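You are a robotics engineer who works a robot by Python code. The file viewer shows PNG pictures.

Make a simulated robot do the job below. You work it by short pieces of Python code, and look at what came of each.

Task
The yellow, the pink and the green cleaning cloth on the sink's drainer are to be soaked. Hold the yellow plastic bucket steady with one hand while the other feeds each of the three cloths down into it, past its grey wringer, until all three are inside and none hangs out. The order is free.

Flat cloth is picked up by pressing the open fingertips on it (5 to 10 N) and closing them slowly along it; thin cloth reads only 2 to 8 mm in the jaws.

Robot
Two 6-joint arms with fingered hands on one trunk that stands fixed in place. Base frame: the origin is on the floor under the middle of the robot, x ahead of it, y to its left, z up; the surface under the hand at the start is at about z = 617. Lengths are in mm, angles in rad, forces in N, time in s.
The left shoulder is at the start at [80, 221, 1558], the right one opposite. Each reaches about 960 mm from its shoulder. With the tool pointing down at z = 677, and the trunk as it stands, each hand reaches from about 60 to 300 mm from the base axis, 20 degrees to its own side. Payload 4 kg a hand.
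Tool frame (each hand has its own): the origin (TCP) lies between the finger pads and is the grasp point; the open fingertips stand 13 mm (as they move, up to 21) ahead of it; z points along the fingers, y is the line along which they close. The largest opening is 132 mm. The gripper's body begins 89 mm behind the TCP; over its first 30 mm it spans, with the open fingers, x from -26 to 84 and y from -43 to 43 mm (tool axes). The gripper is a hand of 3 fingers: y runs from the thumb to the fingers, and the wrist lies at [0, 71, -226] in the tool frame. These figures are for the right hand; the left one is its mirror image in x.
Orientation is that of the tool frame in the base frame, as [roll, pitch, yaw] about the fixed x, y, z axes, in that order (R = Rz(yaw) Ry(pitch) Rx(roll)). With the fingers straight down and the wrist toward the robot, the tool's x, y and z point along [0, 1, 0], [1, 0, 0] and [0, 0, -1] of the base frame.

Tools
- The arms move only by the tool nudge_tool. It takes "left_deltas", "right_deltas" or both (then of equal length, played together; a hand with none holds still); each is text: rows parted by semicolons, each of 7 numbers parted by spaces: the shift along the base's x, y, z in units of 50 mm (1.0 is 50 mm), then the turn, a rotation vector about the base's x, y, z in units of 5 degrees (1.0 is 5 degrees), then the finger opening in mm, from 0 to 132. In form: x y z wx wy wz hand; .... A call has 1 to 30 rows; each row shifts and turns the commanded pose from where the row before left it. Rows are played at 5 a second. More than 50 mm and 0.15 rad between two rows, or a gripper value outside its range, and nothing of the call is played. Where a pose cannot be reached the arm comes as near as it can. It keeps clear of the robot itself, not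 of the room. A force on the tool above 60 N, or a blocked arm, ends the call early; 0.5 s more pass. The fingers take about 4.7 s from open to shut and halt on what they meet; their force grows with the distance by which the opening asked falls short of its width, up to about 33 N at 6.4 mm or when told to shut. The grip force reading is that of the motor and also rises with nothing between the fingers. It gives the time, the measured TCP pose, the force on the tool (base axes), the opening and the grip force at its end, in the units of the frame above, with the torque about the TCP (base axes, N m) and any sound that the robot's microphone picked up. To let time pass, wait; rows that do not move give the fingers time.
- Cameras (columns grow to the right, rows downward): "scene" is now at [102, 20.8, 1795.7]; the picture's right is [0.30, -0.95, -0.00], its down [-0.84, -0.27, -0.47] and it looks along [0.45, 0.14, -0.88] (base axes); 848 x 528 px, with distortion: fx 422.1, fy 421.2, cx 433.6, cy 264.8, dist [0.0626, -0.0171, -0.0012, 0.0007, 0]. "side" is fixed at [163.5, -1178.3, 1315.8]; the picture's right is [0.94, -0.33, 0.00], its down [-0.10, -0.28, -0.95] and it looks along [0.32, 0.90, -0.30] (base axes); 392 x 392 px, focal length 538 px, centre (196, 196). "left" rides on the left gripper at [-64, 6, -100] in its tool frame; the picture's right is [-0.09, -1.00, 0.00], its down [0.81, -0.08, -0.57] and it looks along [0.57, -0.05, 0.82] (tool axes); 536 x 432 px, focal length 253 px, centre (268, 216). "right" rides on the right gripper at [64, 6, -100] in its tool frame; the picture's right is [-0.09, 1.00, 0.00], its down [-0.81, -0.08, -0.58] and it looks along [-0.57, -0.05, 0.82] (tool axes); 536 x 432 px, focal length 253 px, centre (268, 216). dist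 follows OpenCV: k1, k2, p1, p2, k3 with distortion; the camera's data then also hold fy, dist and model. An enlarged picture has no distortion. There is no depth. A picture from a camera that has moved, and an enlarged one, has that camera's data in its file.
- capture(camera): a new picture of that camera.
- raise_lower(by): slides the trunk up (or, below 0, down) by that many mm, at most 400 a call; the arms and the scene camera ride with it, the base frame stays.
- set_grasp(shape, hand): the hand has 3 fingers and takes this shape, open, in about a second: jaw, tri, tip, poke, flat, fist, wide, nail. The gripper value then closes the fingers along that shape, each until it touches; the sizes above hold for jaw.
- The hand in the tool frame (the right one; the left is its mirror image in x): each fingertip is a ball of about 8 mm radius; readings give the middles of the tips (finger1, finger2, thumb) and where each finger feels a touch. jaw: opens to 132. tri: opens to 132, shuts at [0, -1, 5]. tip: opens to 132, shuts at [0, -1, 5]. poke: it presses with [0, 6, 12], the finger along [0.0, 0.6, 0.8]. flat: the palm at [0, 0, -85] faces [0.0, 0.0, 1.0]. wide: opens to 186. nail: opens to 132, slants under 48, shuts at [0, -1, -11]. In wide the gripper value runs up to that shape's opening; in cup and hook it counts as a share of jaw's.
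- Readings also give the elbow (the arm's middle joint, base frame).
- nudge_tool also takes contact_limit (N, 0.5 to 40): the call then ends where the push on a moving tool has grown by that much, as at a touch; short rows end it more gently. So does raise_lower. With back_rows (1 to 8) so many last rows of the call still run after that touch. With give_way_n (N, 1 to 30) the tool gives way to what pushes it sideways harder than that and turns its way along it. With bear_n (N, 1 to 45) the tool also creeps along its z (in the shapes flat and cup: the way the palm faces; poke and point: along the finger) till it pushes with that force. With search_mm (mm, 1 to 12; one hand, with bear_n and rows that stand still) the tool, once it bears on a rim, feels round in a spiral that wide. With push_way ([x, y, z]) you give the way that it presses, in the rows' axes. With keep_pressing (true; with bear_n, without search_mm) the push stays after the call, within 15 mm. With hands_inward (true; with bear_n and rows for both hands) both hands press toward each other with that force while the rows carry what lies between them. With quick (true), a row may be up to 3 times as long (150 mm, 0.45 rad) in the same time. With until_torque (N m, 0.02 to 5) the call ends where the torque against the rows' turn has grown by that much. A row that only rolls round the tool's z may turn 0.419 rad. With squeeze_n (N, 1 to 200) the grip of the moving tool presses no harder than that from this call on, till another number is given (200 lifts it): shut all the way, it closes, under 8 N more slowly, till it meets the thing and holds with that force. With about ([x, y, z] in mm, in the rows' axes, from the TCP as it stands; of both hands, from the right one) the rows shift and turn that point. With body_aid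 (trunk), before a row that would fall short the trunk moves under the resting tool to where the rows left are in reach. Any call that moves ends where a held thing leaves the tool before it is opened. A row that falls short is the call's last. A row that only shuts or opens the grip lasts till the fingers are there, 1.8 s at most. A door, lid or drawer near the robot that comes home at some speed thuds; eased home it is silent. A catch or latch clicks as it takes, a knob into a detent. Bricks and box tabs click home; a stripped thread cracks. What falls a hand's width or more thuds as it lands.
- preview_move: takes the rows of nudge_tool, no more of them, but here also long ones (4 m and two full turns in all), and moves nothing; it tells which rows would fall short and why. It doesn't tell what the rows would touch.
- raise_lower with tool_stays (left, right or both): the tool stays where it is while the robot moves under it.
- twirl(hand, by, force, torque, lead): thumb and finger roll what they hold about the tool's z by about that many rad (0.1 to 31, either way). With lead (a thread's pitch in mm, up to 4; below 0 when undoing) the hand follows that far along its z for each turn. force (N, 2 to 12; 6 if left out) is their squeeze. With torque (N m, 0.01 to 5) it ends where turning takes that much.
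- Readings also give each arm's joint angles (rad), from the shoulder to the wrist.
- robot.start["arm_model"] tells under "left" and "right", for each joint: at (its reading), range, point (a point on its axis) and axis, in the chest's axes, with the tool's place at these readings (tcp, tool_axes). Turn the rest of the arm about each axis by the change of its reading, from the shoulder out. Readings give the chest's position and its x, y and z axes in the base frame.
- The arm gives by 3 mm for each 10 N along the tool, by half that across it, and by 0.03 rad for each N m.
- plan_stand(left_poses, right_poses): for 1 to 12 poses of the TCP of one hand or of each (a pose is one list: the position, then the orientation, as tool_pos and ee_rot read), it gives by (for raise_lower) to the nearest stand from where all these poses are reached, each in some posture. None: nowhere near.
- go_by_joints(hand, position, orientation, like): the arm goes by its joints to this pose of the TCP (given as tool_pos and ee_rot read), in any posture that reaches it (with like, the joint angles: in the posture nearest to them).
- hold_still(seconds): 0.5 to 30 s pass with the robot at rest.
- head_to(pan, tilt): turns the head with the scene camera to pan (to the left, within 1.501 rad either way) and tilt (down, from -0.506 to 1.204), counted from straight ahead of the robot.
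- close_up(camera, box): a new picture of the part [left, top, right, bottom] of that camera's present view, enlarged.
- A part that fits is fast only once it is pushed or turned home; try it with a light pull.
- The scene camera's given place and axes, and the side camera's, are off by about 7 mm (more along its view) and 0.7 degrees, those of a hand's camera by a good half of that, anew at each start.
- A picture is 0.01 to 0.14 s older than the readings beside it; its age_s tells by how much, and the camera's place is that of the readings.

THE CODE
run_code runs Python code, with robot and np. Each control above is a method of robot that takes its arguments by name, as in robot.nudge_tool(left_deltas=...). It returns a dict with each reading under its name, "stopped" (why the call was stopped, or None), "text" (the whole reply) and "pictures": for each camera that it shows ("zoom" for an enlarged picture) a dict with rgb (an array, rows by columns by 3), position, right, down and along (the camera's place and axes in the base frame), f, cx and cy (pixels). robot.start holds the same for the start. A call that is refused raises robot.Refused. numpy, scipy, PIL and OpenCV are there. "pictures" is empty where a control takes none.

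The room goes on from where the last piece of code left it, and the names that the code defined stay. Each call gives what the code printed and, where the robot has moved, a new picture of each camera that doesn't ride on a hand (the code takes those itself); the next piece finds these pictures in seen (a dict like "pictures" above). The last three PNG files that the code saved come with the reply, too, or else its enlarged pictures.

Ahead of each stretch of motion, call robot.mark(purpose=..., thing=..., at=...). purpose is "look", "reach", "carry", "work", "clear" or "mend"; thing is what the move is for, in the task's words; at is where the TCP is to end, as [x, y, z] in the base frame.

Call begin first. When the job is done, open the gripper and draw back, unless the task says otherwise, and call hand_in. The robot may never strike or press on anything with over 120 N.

Request:
begin()

```text
The code runs in /workdir/runs/start0.
t: 0.0
left_tool_pos: [599.8, 220.5, 943.2]
left_ee_rot: [-3.14, 0.0, 1.572]
left_wrist_force: [-0.1, 0.6, -0.4]
left_moment: [0.01, 0.02, 0.0]
left_width: 131.8
left_gripper_force: 0.2
left_shape: jaw
left_fingertips: [[-11.8, 73.7, 4.9], [12.2, 74.2, 5.1], [0.4, -75.4, 3.5]]
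left_joint angles: [0.0, 0.677, 0.0, 0.648, 0.0, -2.021, 0.0]
left_elbow: [342.9, 218.8, 1286.0]
right_tool_pos: [600.8, -220.1, 942.5]
right_ee_rot: [-3.139, -0.001, 1.569]
right_wrist_force: [0.6, -0.4, -0.5]
right_moment: [-0.01, -0.02, -0.01]
right_width: 131.8
right_gripper_force: 0.1
right_shape: jaw
right_fingertips: [[11.7, 73.7, 4.7], [-12.0, 74.4, 5.4], [0.2, -74.5, 4.3]]
right_joint angles: [0.0, 0.677, 0.0, 0.651, 0.0, -2.023, 0.0]
right_elbow: [341.9, -222.8, 1288.6]
trunk travel left (down, up): [-811.0, 29.0]
chest position: [5.1, -0.4, 1557.7]
chest axes: [[1.0, 0.0, -0.0036], [0.0, 1.0, 0.0], [0.0036, 0.0, 1.0]]
head pan, tilt: [0.307, 1.073]
at 0 s; pictures: scene, side
```

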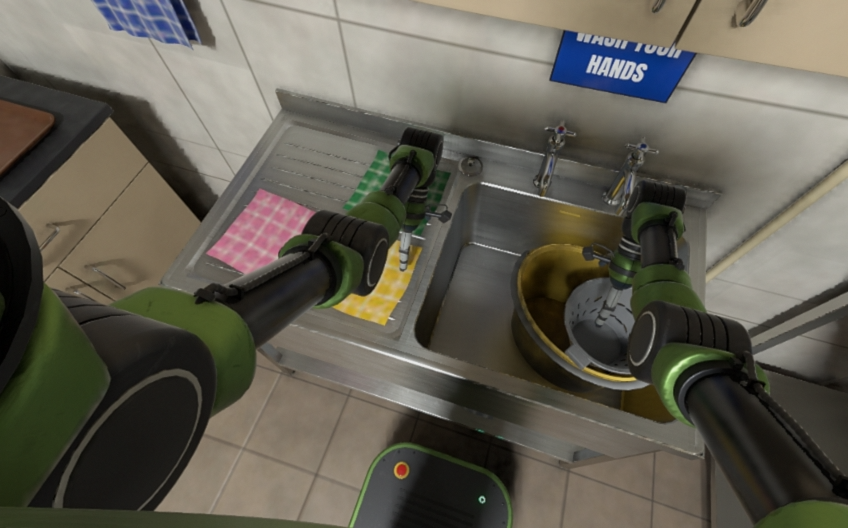

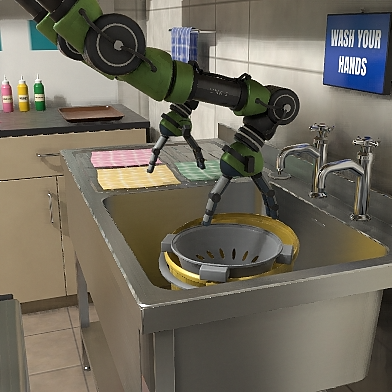

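```python
from PIL import Image
import json
print(robot.start.keys())
print(robot.start['arm_model'])
def save(p,name,scale=1):
    im=Image.fromarray(np.asarray(p['rgb']).astype(np.uint8))
    if scale!=1: im=im.resize((int(im.width*scale),int(im.height*scale)),Image.LANCZOS)
    im.save(name)
P0={}
for c in ['scene','side','left','right']:
    r=robot.capture(camera=c)
    P0[c]=r['pictures'][c]
    print(c,{k:v for k,v in P0[c].items() if k!='rgb'})
save(P0['scene'],'scene.png',2)
save(P0['left'],'left.png',2)
save(P0['right'],'right.png',2)
```

```text
dict_keys(['stopped', 'text', 't', 'left_tool_pos', 'left_ee_rot', 'left_wrist_force', 'left_moment', 'left_width', 'left_gripper_force', 'left_shape', 'left_fingertips', 'left_joint angles', 'left_elbow', 'right_tool_pos', 'right_ee_rot', 'right_wrist_force', 'right_moment', 'right_width', 'right_gripper_force', 'right_shape', 'right_fingertips', 'right_joint angles', 'right_elbow', 'trunk travel left (down, up)', 'chest position', 'chest axes', 'head pan, tilt', 'pictures', 'arm_model'])
{'left': {'at': [0.0, 0.67754, 0.0, 0.64752, 0.0, -2.02074, 0.0], 'range': [[-1.8675, 1.8675], [-1.15192, 2.16421], [0.0, 0.0], [0.03491, 2.56563], [-2.86234, 2.86234], [-2.00713, 2.00713], [-3.00197, 3.00197]], 'point': [[74.0, 220.8, 104.0], [74.4, 220.8, 0.4], [145.2, 220.8, -87.0], [340.0, 220.8, -267.0], [437.1, 220.8, -330.1], [662.9, 220.8, -385.9], [618.2, 220.8, -439.8]], 'axis': [[-0.0036, 0.0, 1.0], [0.0, -1.0, 0.0], [0.0, 0.0, 0.0], [0.0, -1.0, 0.0], [-0.9708, -0.0001, 0.2399], [0.0001, -1.0, 0.0], [0.6383, 0.0, 0.7698]], 'slides': [False, False, False, False, False, False, False], 'tcp': [593.5, 220.8, -611.9], 'tool_axes': [[0.0, 1.0, -0.0001], [1.0, 0.0, 0.0059], [0.0059, -0.0001, -1.0]]}, 'right': {'at': [0.0, 0.67632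, 0.0, 0.65153, 0.0, -2.02353, 0.0], 'range': [[-1.8675, 1.8675], [-1.15192, 2.16421], [0.0, 0.0], [0.03491, 2.56563], [-2.86234, 2.86234], [-2.00713, 2.00713], [-3.00197, 3.00197]], 'point': [[74.0, -220.8, 104.0], [74.4, -220.8, 0.4], [145.1, -220.8, -87.1], [339.7, -220.9, -267.3], [437.0, -220.9, -330.2], [662.9, -220.9, -385.3], [618.3, -220.9, -439.2]], 'axis': [[0.0036, 0.0, -1.0], [-0.0001, -1.0, 0.0], [0.0, 0.0, 0.0], [-0.0001, -1.0, 0.0], [0.9715, -0.0001, -0.2371], [-0.0001, -1.0, 0.0001], [-0.6382, 0.0, -0.7699]], 'slides': [False, False, False, False, False, False, False], 'tcp': [593.6, -220.9, -611.3], 'tool_axes': [[0.0, 1.0, 0.0], [1.0, 0.0, 0.006], [0.006, 0.0, -1.0]]}}
scene {'position': array([ 102. ,   20.8, 1795.7]), 'right': array([ 0.3022, -0.9533, -0.0011]), 'down': array([-0.8396, -0.2656, -0.4738]), 'along': array([ 0.4513,  0.1441, -0.8806]), 'f': 422.1, 'cx': 433.6, 'cy': 264.8, 'fy': 421.2, 'dist': array([ 0.0626, -0.0171, -0.0012,  0.0007,  0.    ]), 'model': 'radial', 'age_s': 0.033}
side {'position': array([  163.5, -1178.3,  1315.8]), 'right': array([ 0.9425, -0.3341,  0.    ]), 'down': array([-0.0999, -0.2818, -0.9542]), 'along': array([ 0.3188,  0.8994, -0.299 ]), 'f': 538.5, 'cx': 196.0, 'cy': 196.0, 'age_s': 0.049}
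left {'position': array([ 606.1,  158.3, 1042.1]), 'right': array([-0.9957, -0.0929,  0.0029]), 'down': array([-0.0744,  0.8155,  0.574 ]), 'along': array([-0.0557,  0.5713, -0.8188]), 'f': 252.9, 'cx': 268.0, 'cy': 216.0, 'age_s': 0.054}
right {'position': array([ 605.2, -156.1, 1042.1]), 'right': array([ 9.958e-01, -9.190e-02, -5.000e-04]), 'down': array([-0.0748, -0.8146,  0.5751]), 'along': array([-0.0533, -0.5727, -0.8181]), 'f': 252.9, 'cx': 268.0, 'cy': 216.0, 'age_s': 0.056}
at 0 s; pictures: scene.png, left.png, right.png
```

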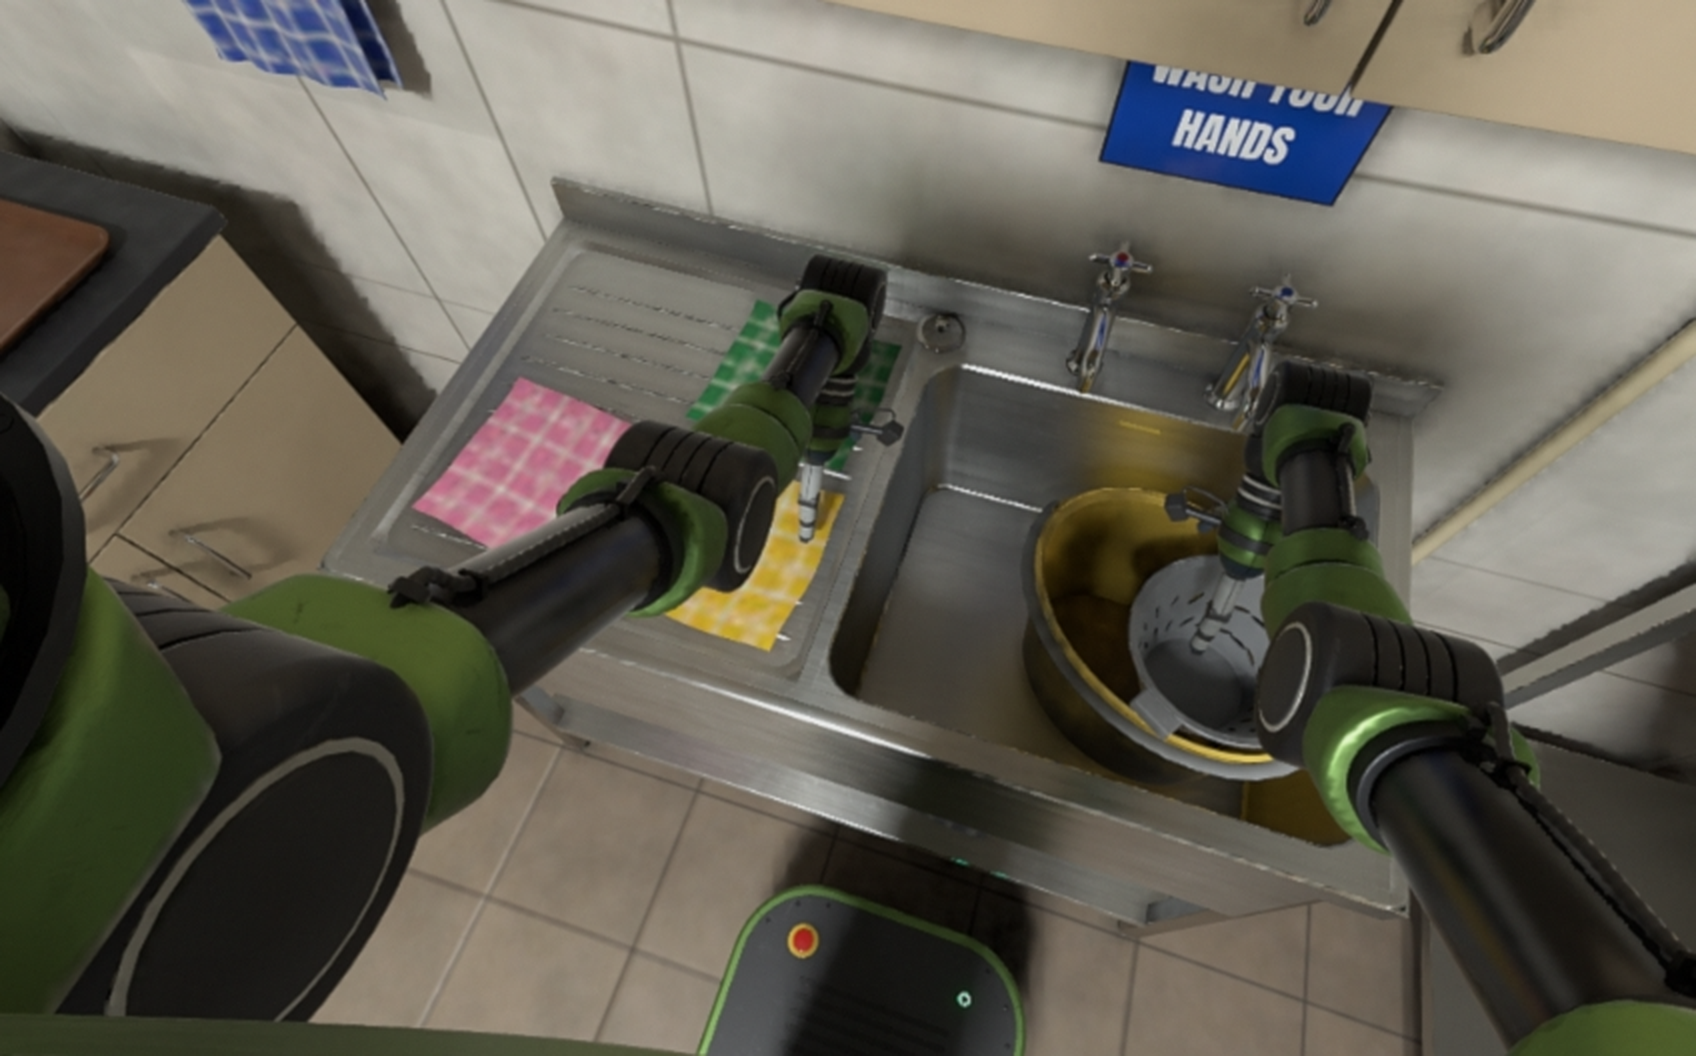

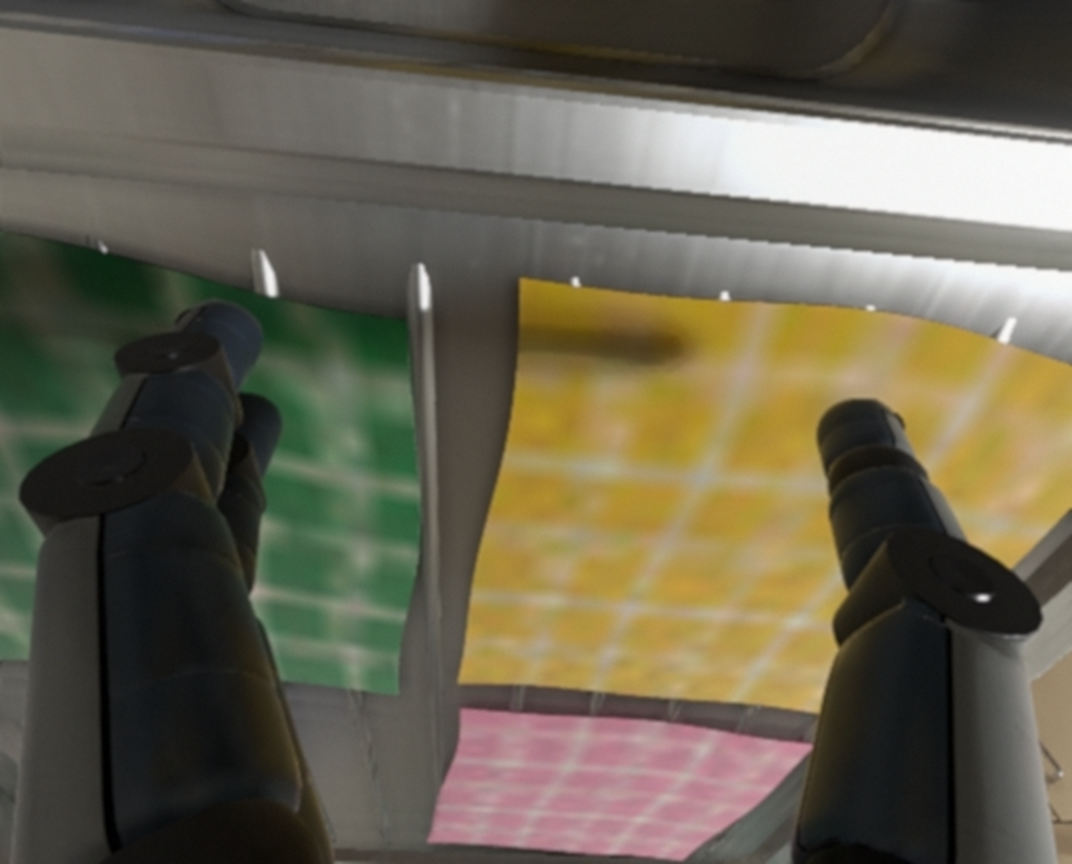

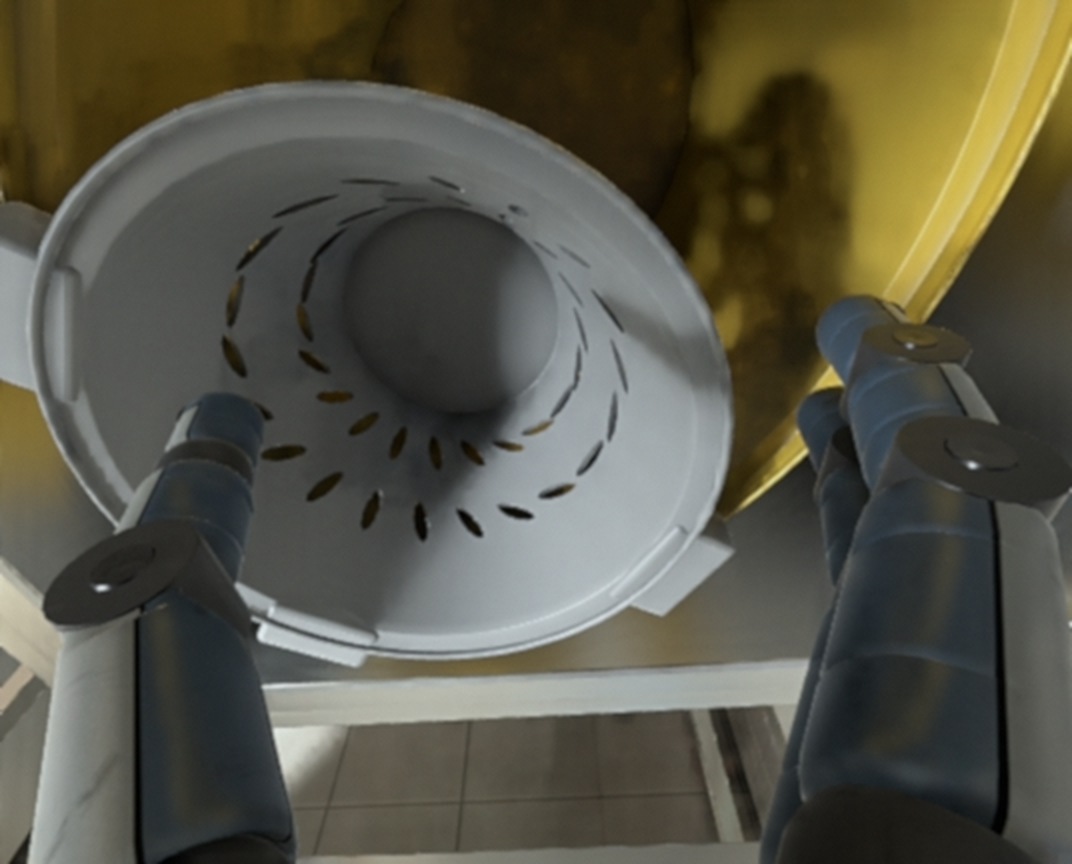

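```python
Z={}
Z['sb']=robot.close_up(camera='scene',box=[490,220,690,410])['pictures']['zoom']
Z['db']=robot.close_up(camera='side',box=[145,185,315,315])['pictures']['zoom']
Z['dc']=robot.close_up(camera='side',box=[55,110,245,230])['pictures']['zoom']
for k,v in Z.items():
    print(k,v['rgb'].shape,{a:b for a,b in v.items() if a!='rgb'}); save(v,k+'.png')
```

```text
sb (527, 848, 3) {'position': array([ 102. ,   20.8, 1795.7]), 'right': array([ 0.3022, -0.9533, -0.0011]), 'down': array([-0.8396, -0.2656, -0.4738]), 'along': array([ 0.4513,  0.1441, -0.8806]), 'f': 1174.8, 'cx': -3.2, 'cy': 124.5, 'age_s': 0.033}
db (392, 392, 3) {'position': array([  163.5, -1178.3,  1315.8]), 'right': array([ 0.9425, -0.3341,  0.    ]), 'down': array([-0.0999, -0.2818, -0.9542]), 'along': array([ 0.3188,  0.8994, -0.299 ]), 'f': 1241.7, 'cx': 117.6, 'cy': 71.5, 'age_s': 0.049}
dc (392, 392, 3) {'position': array([  163.5, -1178.3,  1315.8]), 'right': array([ 0.9425, -0.3341,  0.    ]), 'down': array([-0.0999, -0.2818, -0.9542]), 'along': array([ 0.3188,  0.8994, -0.299 ]), 'f': 1111.0, 'cx': 290.9, 'cy': 249.6, 'age_s': 0.049}
at 0 s; pictures: sb.png, db.png, dc.png
```

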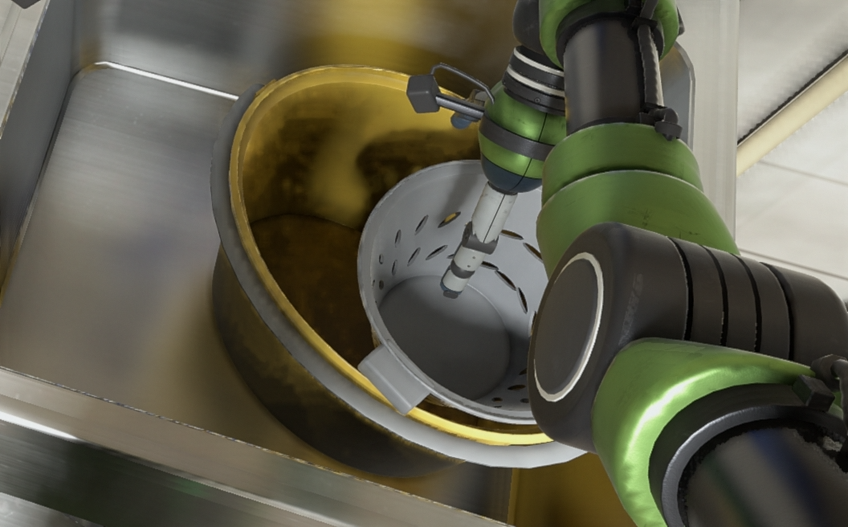

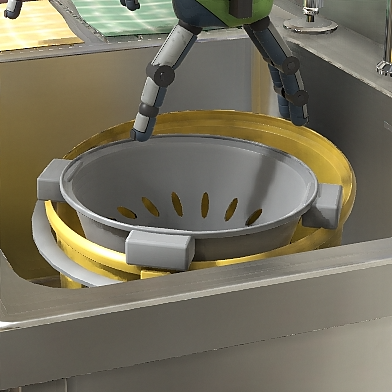

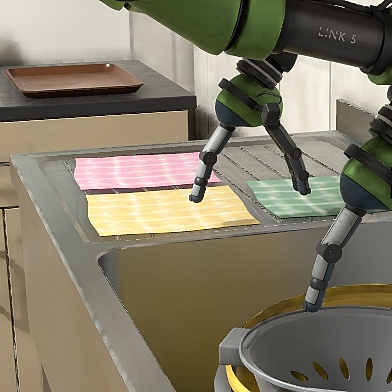

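```python
import cv2
from scipy.spatial.transform import Rotation as Rot
from scipy.optimize import least_squares
from PIL import ImageDraw
np.set_printoptions(precision=1,suppress=True,linewidth=160)
def ray(p,u,v):
    fx=p['f'];fy=p.get('fy',fx)
    if 'dist' in p:
        K=np.array([[fx,0,p['cx']],[0,fy,p['cy']],[0,0,1.]])
        x,y=cv2.undistortPoints(np.array([[[u,v]]],float),K,np.array(p['dist'],float))[0,0]
    else: x,y=(u-p['cx'])/fx,(v-p['cy'])/fy
    d=x*np.array(p['right'])+y*np.array(p['down'])+np.array(p['along'])
    return np.array(p['position'],float),d/np.linalg.norm(d)
def proj(p,X):
    X=np.atleast_2d(X).astype(float)-p['position']
    c=np.stack([X@p['right'],X@p['down'],X@p['along']],1)
    fx=p['f'];fy=p.get('fy',fx)
    K=np.array([[fx,0,p['cx']],[0,fy,p['cy']],[0,0,1.]])
    return cv2.projectPoints(c,np.zeros(3),np.zeros(3),K,np.array(p.get('dist',np.zeros(5)),float))[0][:,0]
def onz(p,u,v,z):
    o,d=ray(p,u,v); return o+d*(z-o[2])/d[2]
def tri(*obs):
    A=np.zeros((3,3));b=np.zeros(3);rs=[ray(*o) for o in obs]
    for o,d in rs:
        M=np.eye(3)-np.outer(d,d);A+=M;b+=M@o
    X=np.linalg.solve(A,b)
    return X,[round(float(np.linalg.norm(np.cross(X-o,d))),1) for o,d in rs]
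S,D,L,Rr=P0['scene'],P0['side'],P0['left'],P0['right']
print('yellow far right',tri((S,842/2,494/2),(L,521/2,277/2),(Z['dc'],259,223)))
print('green near left',tri((S,687/2,415/2),(L,398/2,694/2),(Z['dc'],246,181)))
print('pink far left',tri((S,519/2,377/2),(L,429/2,841/2)))
print('pink near left',tri((S,413/2,506/2),(L,683/2,859/2),(Z['dc'],75,159)))
print('yellow near right',tri((S,771/2,650/2),(Z['dc'],100,236)))
print('R thumb', tri((Z['sb'],452,290),(Z['db'],141,132)), 'true', [600.8-74.5,-220,942.5-4.3])
print('L thumb', tri((S,807/2,536/2),(Z['dc'],196,197)), 'true', [599.8-75.4,220.5,943.2-3.5])
Z['sc']=robot.close_up(camera='scene',box=[190,120,480,340])['pictures']['zoom']
save(Z['sc'],'sc.png',2)
save(Z['sb'],'sb.png',2)
save(Z['db'],'db.png',3)
```

```text
yellow far right (array([605.7, 209.7, 895.3]), [5.0, 3.3, 4.0])
green near left (array([657.7, 442.4, 896.3]), [3.5, 2.1, 5.5])
pink far left (array([645.1, 679.4, 893.7]), [0.7, 0.7])
pink near left (array([430.6, 699.6, 895.9]), [3.7, 3.4, 6.3])
yellow near right (array([389.6, 224.8, 894.7]), [5.0, 5.0])
R thumb (array([ 518.3, -219.5,  936.2]), [7.4, 7.4]) true [526.3, -220, 938.2]
L thumb (array([520.4, 225.1, 935.2]), [5.8, 5.8]) true [524.4, 220.5, 939.7]
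at 0 s; pictures: sc.png, sb.png, db.png
```

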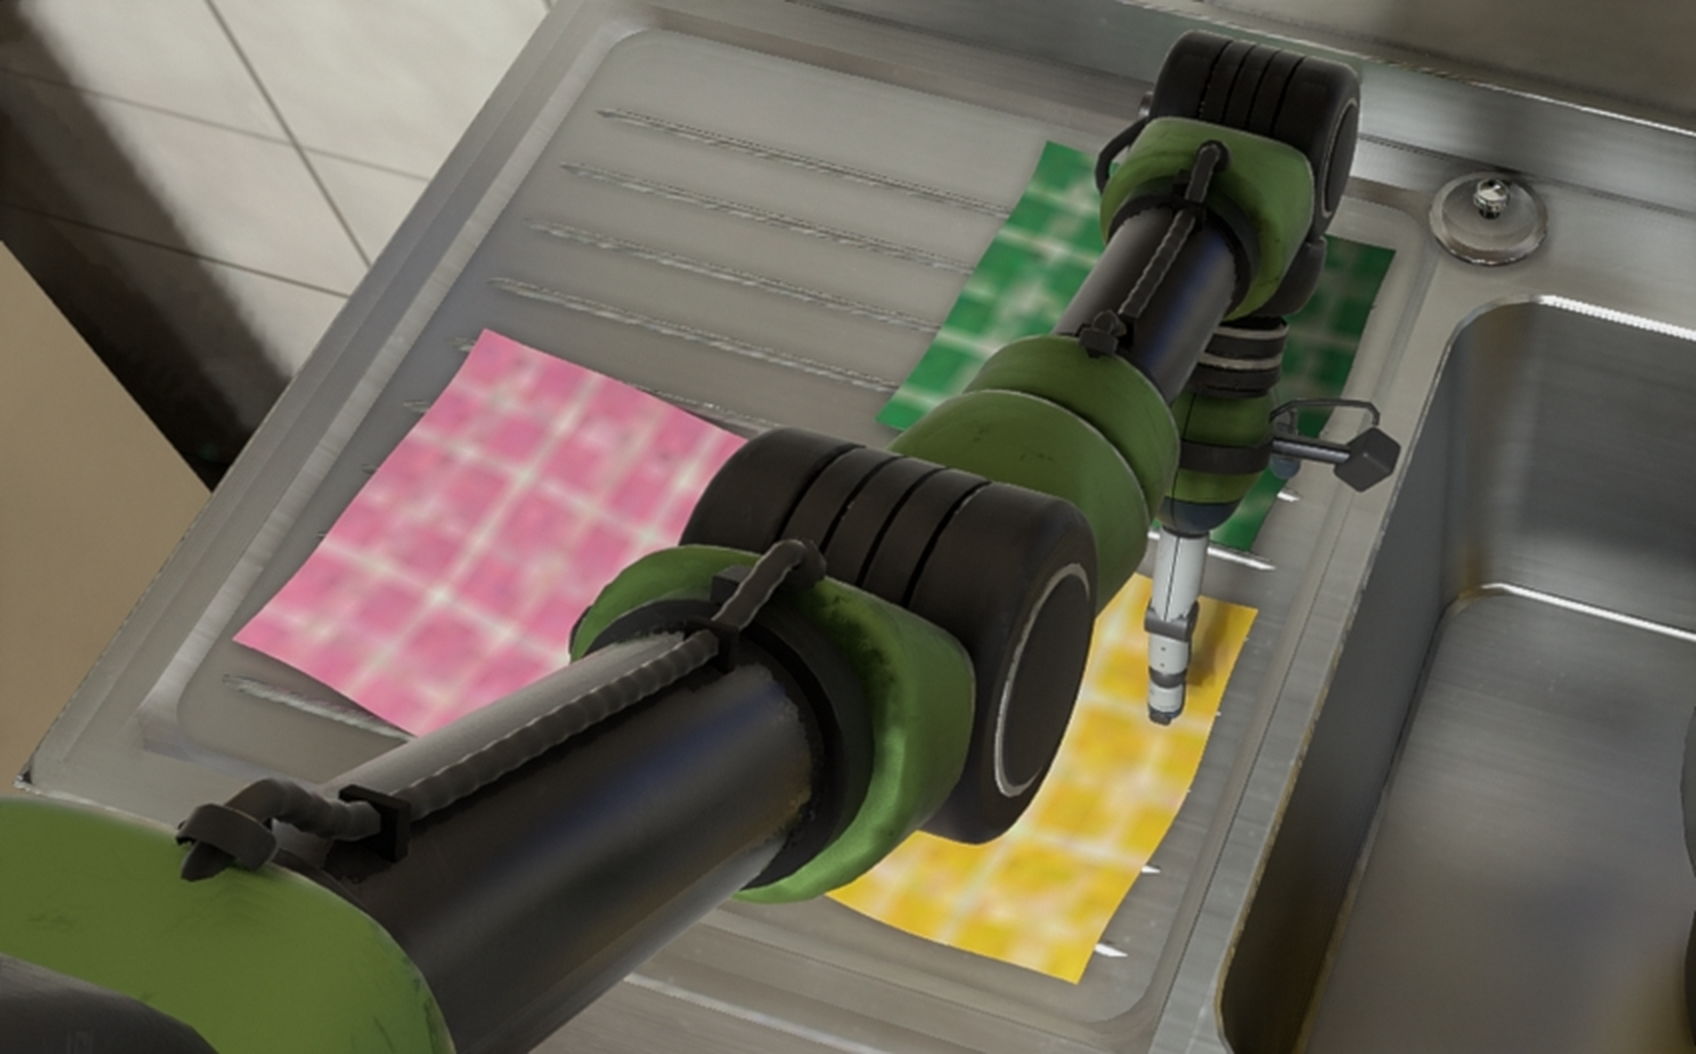

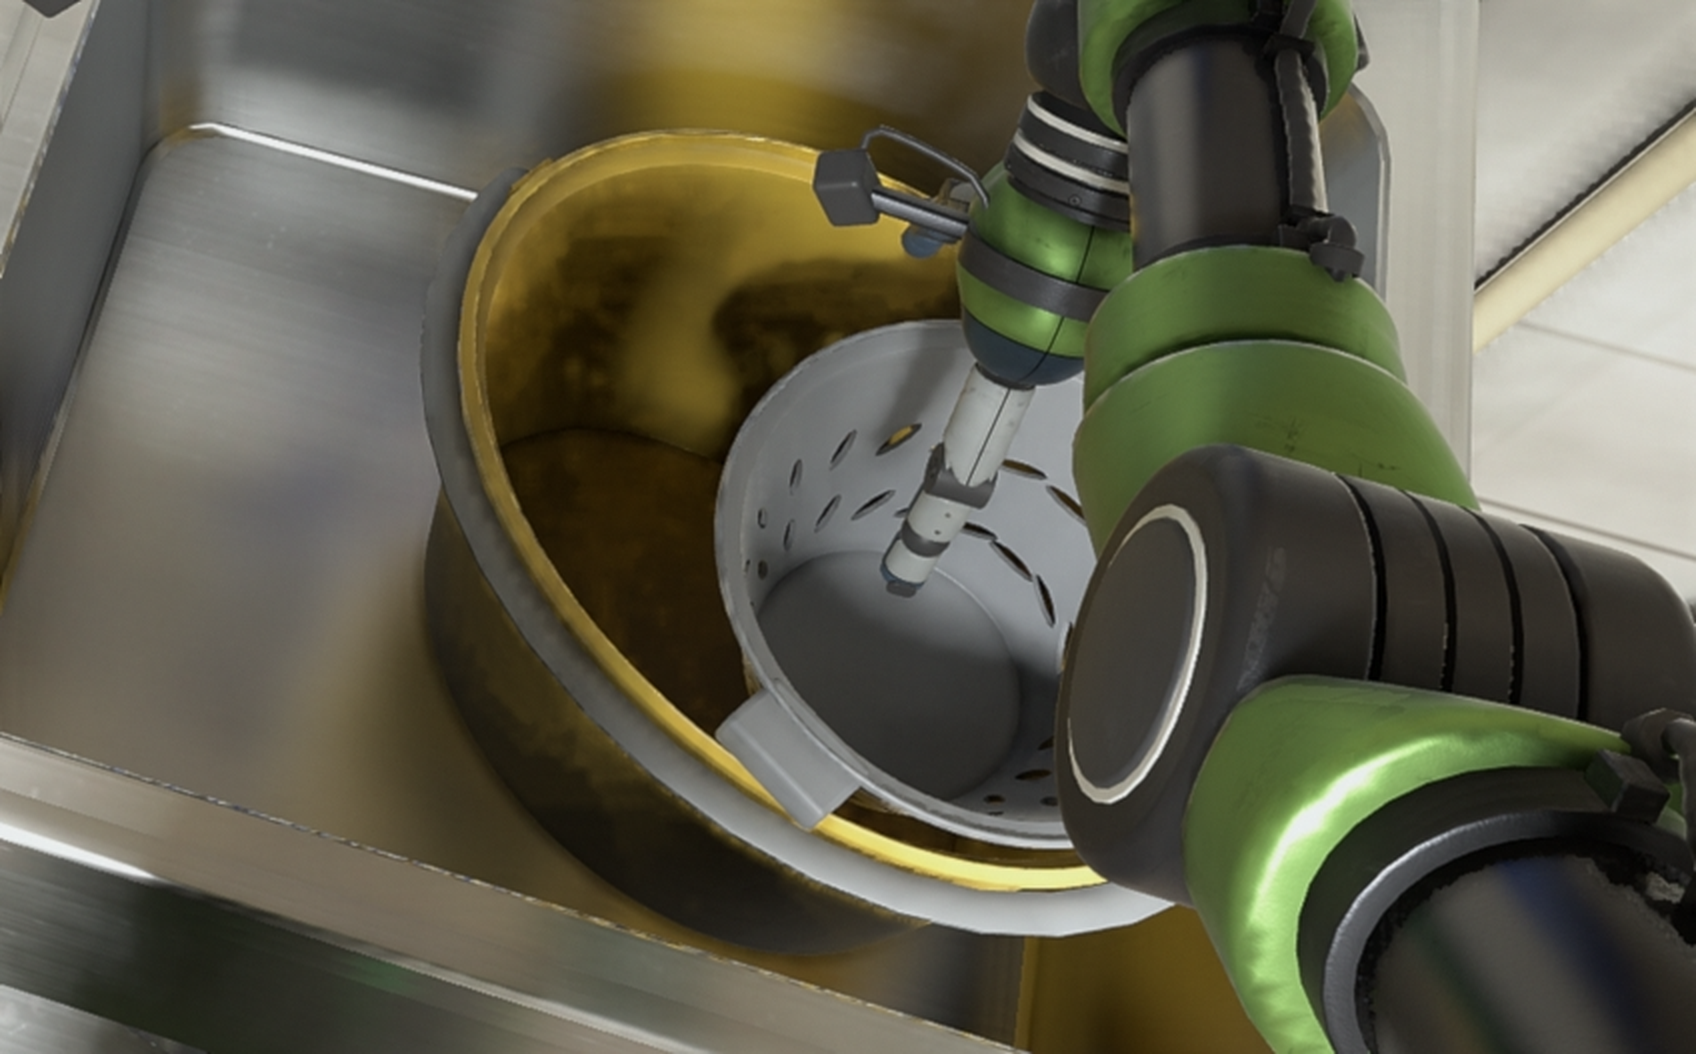

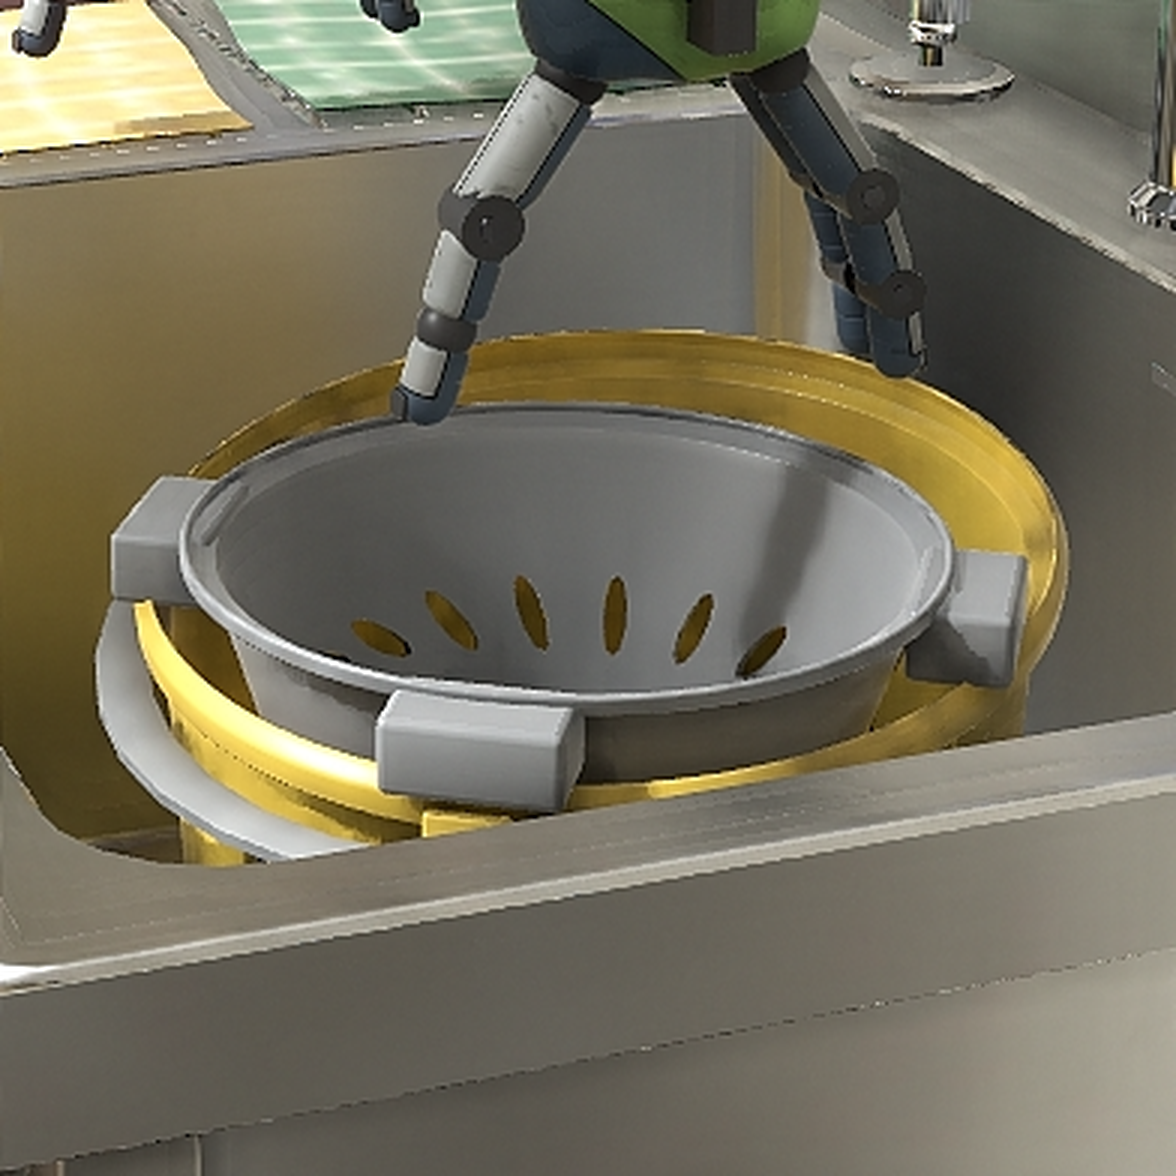

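```python
def adj(p,c):
    q=dict(p);R=Rot.from_rotvec(c[3:]).as_matrix()
    q['position']=np.array(p['position'])+c[:3]
    for k in ['right','down','along']: q[k]=R@np.array(p[k])
    return q
pics={'S':(S,0,2),'sb':(Z['sb'],0,2),'sc':(Z['sc'],0,2),'D':(D,1,1),'db':(Z['db'],1,3),'dc':(Z['dc'],1,1),'L':(L,2,2),'R':(Rr,3,2)}
def tool(r,h):
    return np.array(r[h+'_tool_pos'],float),Rot.from_euler('xyz',r[h+'_ee_rot']).as_matrix()
pR,RR=tool(robot.start,'right');pL,RL=tool(robot.start,'left')
tR=[pR+RR@np.array(t) for t in [[12,74,5],[-12,74,5],[0,-75,4]]]
tL=[pL+RL@np.array(t) for t in [[-12,74,5],[12,74,5],[0,-75,4]]]
known=[(tR[2],'db',428,398),(tR[1],'db',897,351),(tR[2],'sb',901,572),(tR[0],'sb',921,238),
       (tL[2],'db',36,38),(tL[0],'db',400,14),(tL[2],'sc',1166,703),(tL[0],'sc',1286,462),
       (tR[2],'R',225,432),(tR[0],'R',856,334),(tR[1],'R',833,421),(tL[2],'L',857,438),(tL[0],'L',223,340),(tL[1],'L',247,427)]
corr={'yfr':[('sc',1258,609),('L',521,277),('db',254,128)],
'gnl':[('sc',876,419),('L',398,694),('dc',246,181)],
'gnr':[('sc',1250,552),('L',408,320),('db',316,108)],
'pfl':[('sc',485,329),('L',429,841)],
'pnl':[('sc',232,638),('L',683,859),('dc',75,159)],
'ynr':[('sc',1078,984),('dc',100,236)],
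'yfl':[('L',458,684),('dc',228,186)],
'A1':[('sb',718,728),('db',163,477)],'A2':[('sb',808,822),('db',113,538)],
'B1':[('db',379,730),('R',259,640)],'B2':[('db',562,742),('R',360,666)],
'C1':[('db',1026,557),('R',733,549)],'C2':[('db',1012,625),('R',663,615)]}
names=list(corr)
X0=np.array([tri(*[(pics[a][0],u/pics[a][2],v/pics[a][2]) for a,u,v in corr[n]])[0] for n in names])
wr=[('sb',716,520),('sb',735,432),('sb',790,371),('sb',860,333),('sb',940,319),('sb',730,615),('sb',900,810),('sb',980,838),('sb',1050,848),
('db',180,555),('db',954,560),('db',530,402),('db',330,425),('db',780,430),('db',900,480),('db',230,470),
('R',27,320),('R',70,190),('R',170,110),('R',320,80),('R',480,108),('R',620,200),('R',705,310),('R',733,420),('R',700,535),('R',580,630),('R',450,659),('R',70,480)]
rim=[('sb',458,340),('sb',475,250),('sb',520,186),('sb',600,140),('sb',690,128),('sb',800,145),('sb',900,183),('sb',475,460),('sb',530,570),('sb',600,665),('sb',690,755),('sb',880,860),('sb',1000,890),('sb',1080,885),
('db',200,462),('db',300,398),('db',480,343),('db',640,330),('db',800,345),('db',950,395),('db',1035,460),('db',1068,540),
('R',1070,55),('R',1015,185),('R',935,310),('R',800,460),('R',740,512)]
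def unpack(x):
    return x[:24].reshape(4,6),x[24:24+3*len(names)].reshape(-1,3),x[-10:-6],x[-6:]
th=np.linspace(0,2*np.pi,1500)
def ell(e,t=th):
    c,s=np.cos(e[5]),np.sin(e[5]);a=e[3]*np.cos(t);b=e[4]*np.sin(t)
    return np.stack([e[0]+c*a-s*b,e[1]+s*a+c*b,e[2]+0*a],-1)
def curve_res(q,u,v,pts):
    o,d=ray(q,u,v);w=pts-o;w/=np.linalg.norm(w,axis=1)[:,None]
    i=np.argmax(w[:-1]@d);n=np.cross(w[i],w[i+1]);n/=np.linalg.norm(n);return n@d
sig=[0.001,0.001,0.005,0.005]
def res(x):
    C,X,w,e=unpack(x);out=[]
    Q={k:adj(v[0],C[v[1]]) for k,v in pics.items()}
    def r(Xp,a,u,v,m=1):
        s=pics[a][2];return (proj(Q[a],Xp)[0]-[u/s,v/s])/Q[a]['f']/sig[pics[a][1]]/m
    for Xp,a,u,v in known: out+=list(r(Xp,a,u,v,1.5))
    for n,Xp in zip(names,X):
        for a,u,v in corr[n]: out+=list(r(Xp,a,u,v))
    pw=ell([w[0],w[1],w[2],w[3],w[3],0]);pe=ell(e)
    for a,u,v in wr: s=pics[a][2];out.append(curve_res(Q[a],u/s,v/s,pw)/sig[pics[a][1]]/1.5)
    for a,u,v in rim: s=pics[a][2];out.append(curve_res(Q[a],u/s,v/s,pe)/sig[pics[a][1]]/2)
    for i in range(4):
        k=1 if i<2 else .55
        out+=list(C[i,:3]/(6*k))+list(C[i,3:]/(0.01*k))
    return np.array(out)
x0=np.r_[np.zeros(24),X0.ravel(),[560,-230,880,100],[600,-190,860,180,130,0.9]]
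sol=least_squares(res,x0,x_scale=np.r_[np.tile([1,1,1,.002,.002,.002],4),np.ones(3*len(names)+9),.01],loss='soft_l1')
C,X,W,E=unpack(sol.x)
print(np.c_[C[:,:3],np.degrees(C[:,3:])]);print(dict(zip(names,X)));print(W,E,np.degrees(E[5]));print(np.round(res(sol.x),1))
Q={k:adj(v[0],C[v[1]]) for k,v in pics.items()}
def overlay(q,curves,name,s=2):
    im=Image.fromarray(q['rgb'].astype(np.uint8));im=im.resize((im.width*s,im.height*s),Image.LANCZOS);d=ImageDraw.Draw(im)
    for c in curves:
        c=np.atleast_2d(c);c=c[(c-q['position'])@q['along']>10]
        if len(c)==0: continue
        for u,v in proj(q,c)*s:
            if abs(u)<1e4 and abs(v)<1e4: d.ellipse([u-1.5,v-1.5,u+1.5,v+1.5],fill='red')
    im.save(name)
cur=[ell(E)[::10],ell([*W,W[3],0])[::10]]
overlay(Q['sb'],cur,'o1.png');overlay(Q['db'],cur,'o2.png',3);overlay(Q['R'],cur,'o3.png')
```

```text
[[11.1 -1.2 -4.5 -0.4 -0.2  0.2]
 [-0.9 -3.   2.9 -0.   0.2 -0. ]
 [ 3.8 -2.6 -1.8  0.1 -0.1 -0.1]
 [ 3.3  0.  -1.4  0.1 -0.1 -0. ]]
{'yfr': array([609.8, 202.7, 897.5]), 'gnl': array([659.5, 436.2, 897.5]), 'gnr': array([641.9, 218.1, 898.1]), 'pfl': array([649.5, 666.5, 896.2]), 'pnl': array([434.2, 691.3, 896.8]), 'ynr': array([392.5, 218.1, 898.4]), 'yfl': array([627.2, 424.8, 896.1]), 'A1': array([ 457. , -170.3,  903.5]), 'A2': array([ 431. , -209.2,  902.6]), 'B1': array([ 460.3, -357.8,  903.2]), 'B2': array([ 501.3, -382.2,  904.1]), 'C1': array([ 672.3, -315.2,  903.9]), 'C2': array([ 646.2, -355.3,  903.7])}
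[ 552.  -262.8  908.3  110.6] [ 587.4 -208.3  883.1  186.2  139.9    1. ] 55.080991441335335
[ 0.1 -0.4  0.9  0.7  0.4 -0.2 -0.4  0.9  0.3 -0.4 -0.4 -0.1 -0.4 -0.4  0.1  0.3 -0.1 -0.1  0.6 -0.4 -0.4  0.4 -0.2 -0.6 -0.3 -0.4  0.2  0.3  0.2  0.6 -0.1
  0.3  0.2 -0.2  0.1 -0.1 -0.2  0.2 -0.4  0.4 -0.  -0.5  0.4 -0.1  0.3  0.2  0.  -0.   0.  -0.   0.   0.1 -0.1  0.2  0.   0.1 -0.1  0.3  0.5 -0.2 -0.1 -0.1
 -0.2 -0.1  0.3 -0.9 -1.4  0.4  0.2 -0.5 -0.7  0.3  0.   0.  -0.  -0.   0.1  0.  -0.1 -0.  -0.3  0.2  0.2  0.1  0.4 -0.2 -0.4 -0.2 -0.8  0.5 -0.3  0.1  0.8
 -0.8  0.  -0.4 -0.1  0.6 -0.1 -0.5  0.2 -0.5 -0.4 -0.1 -0.4 -0.1  0.4  0.4  0.7 -0.7 -0.4  0.2  0.4 -0.3  0.   0.8 -0.2  0.   0.   0.1 -0.  -0.2 -0.1  0.4
 -0.2 -0.1  0.6 -0.   0.3 -0.4 -0.6 -0.2  0.1  0.2  0.3  0.3  0.2 -0.1 -0.7  0.1  0.1 -0.   0.4  1.9 -0.2 -0.8 -0.6 -0.3  0.4 -0.1 -0.5  0.5 -0.1  0.4 -0.
  1.2 -0.8 -0.5  0.4 -0.2 -0.3  1.   0.  -0.4  0.2 -0.4 -0.1]
at 0 s; pictures: o1.png, o2.png, o3.png
```

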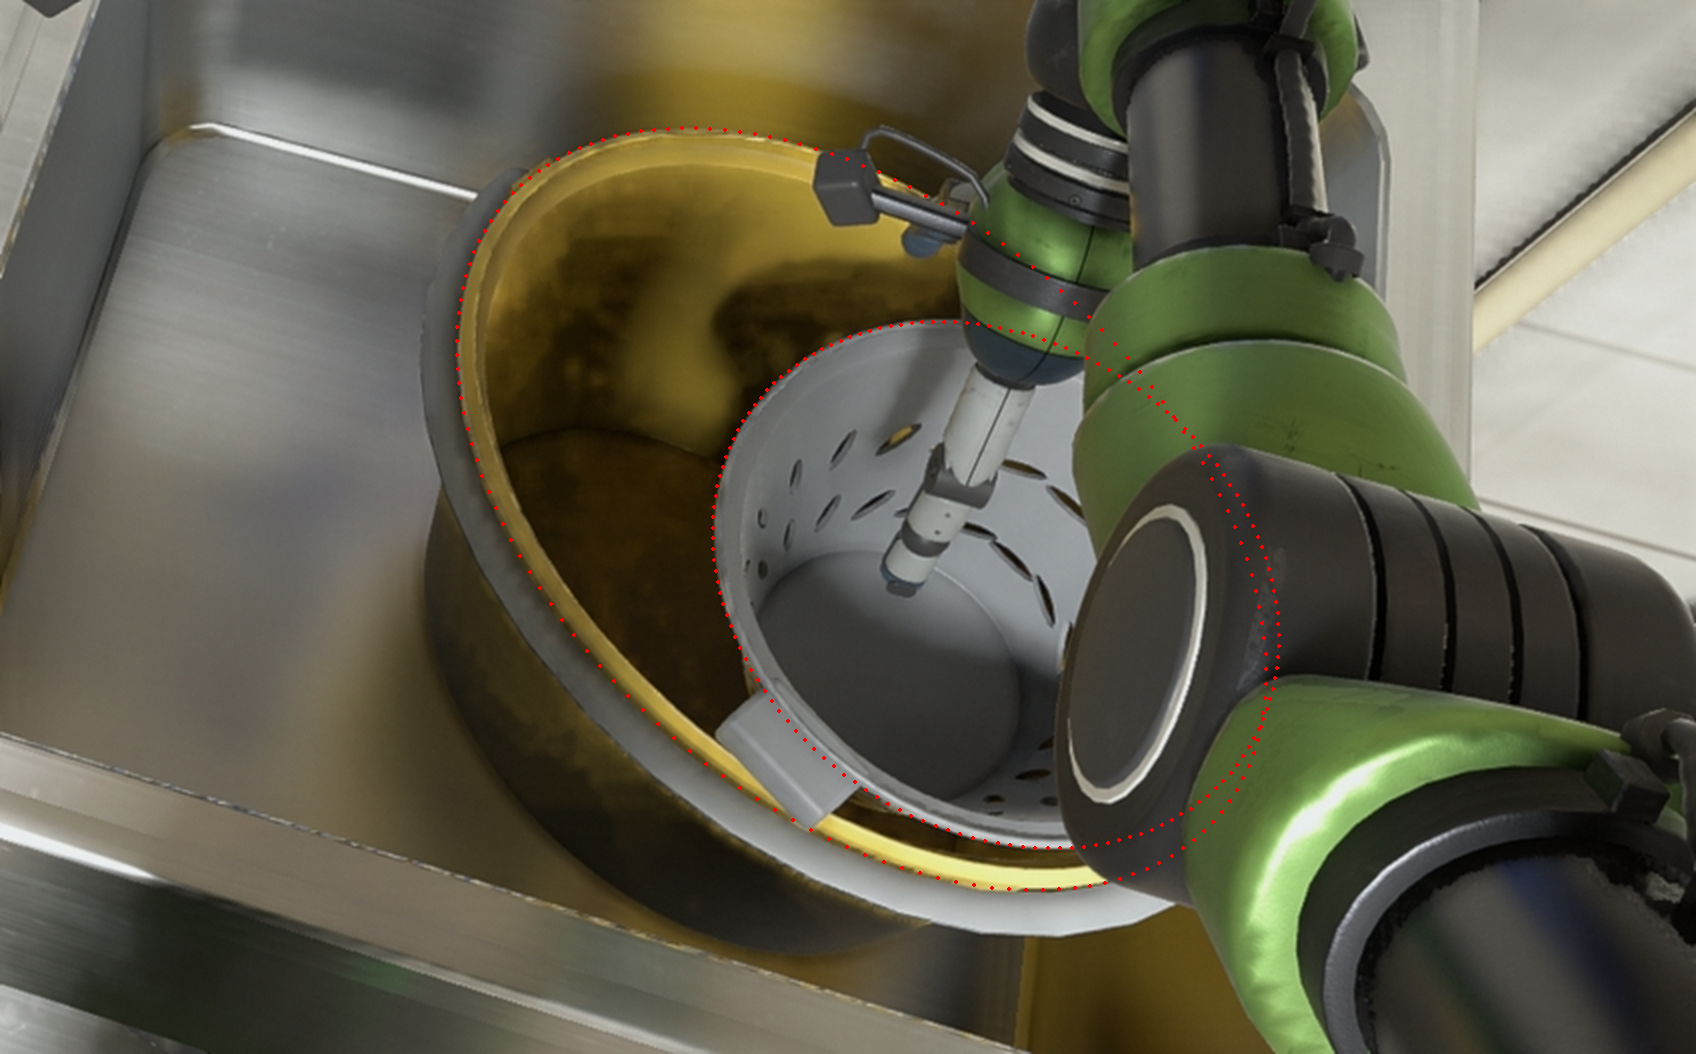

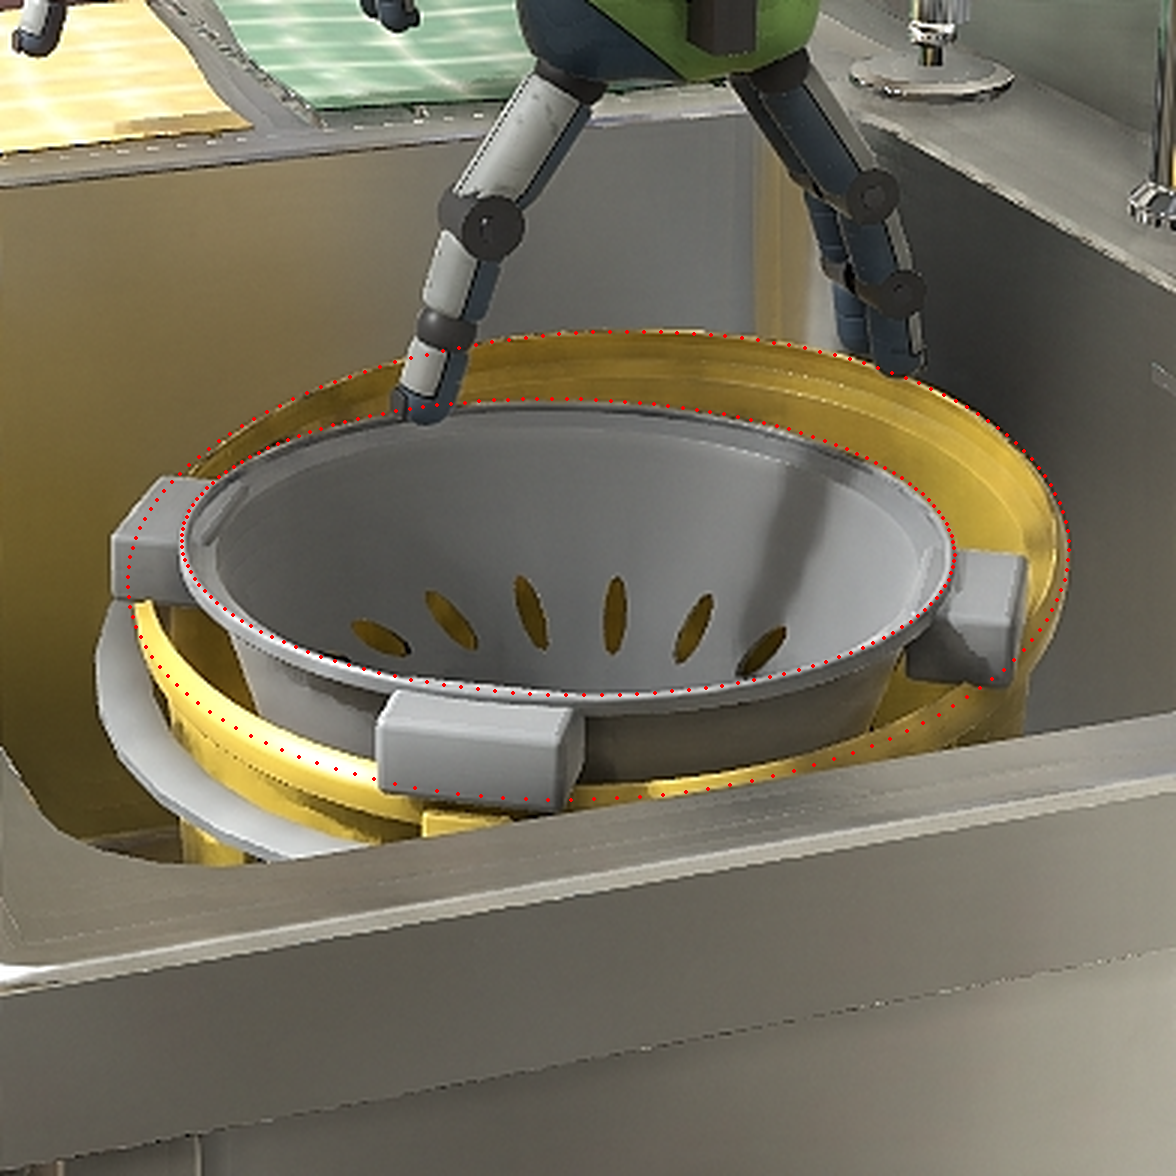

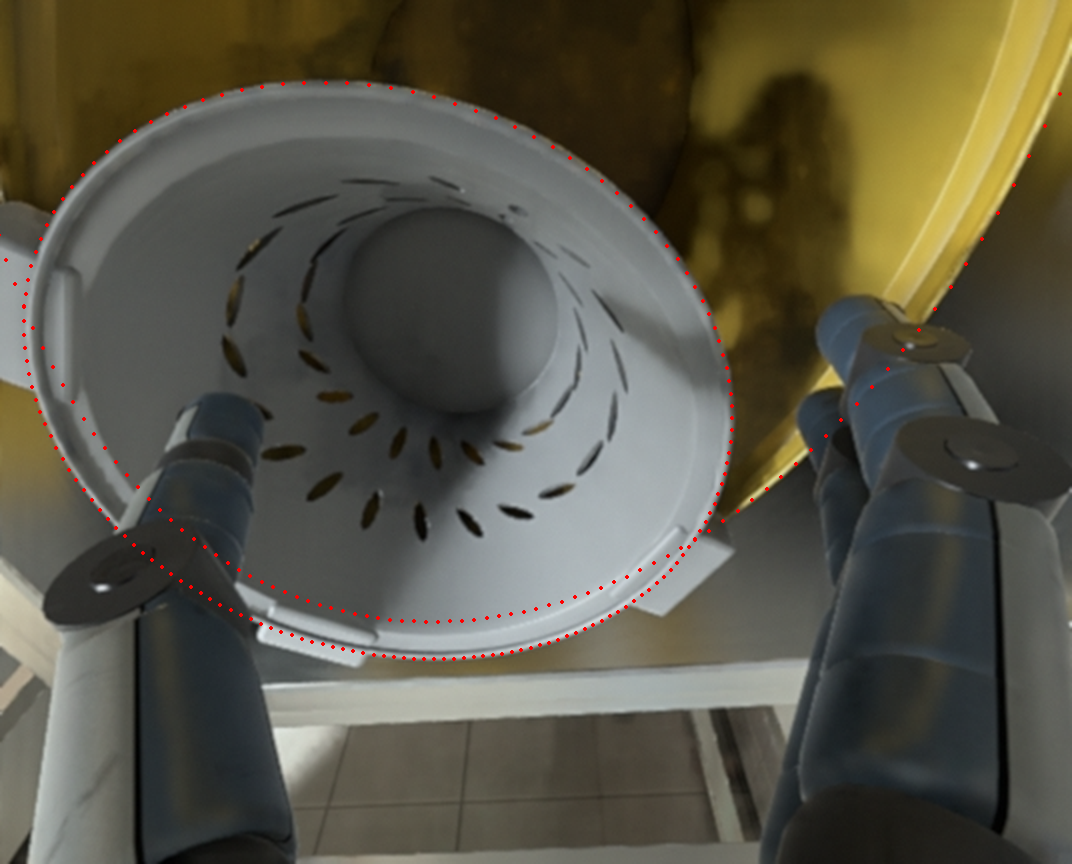

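```python
Z['st']=robot.close_up(camera='scene',box=[510,105,720,235])['pictures']['zoom']
Z['dt']=robot.close_up(camera='side',box=[262,105,392,235])['pictures']['zoom']
Z['dh']=robot.close_up(camera='side',box=[165,70,325,230])['pictures']['zoom']
for k,i in [('st',0),('dt',1),('dh',1)]: Q[k]=adj(Z[k],C[i])
save(Z['st'],'st.png',2);save(Z['dt'],'dt.png',3);save(Z['dh'],'dh.png',3)
```

```text
at 0 s; pictures: st.png, dt.png, dh.png
```

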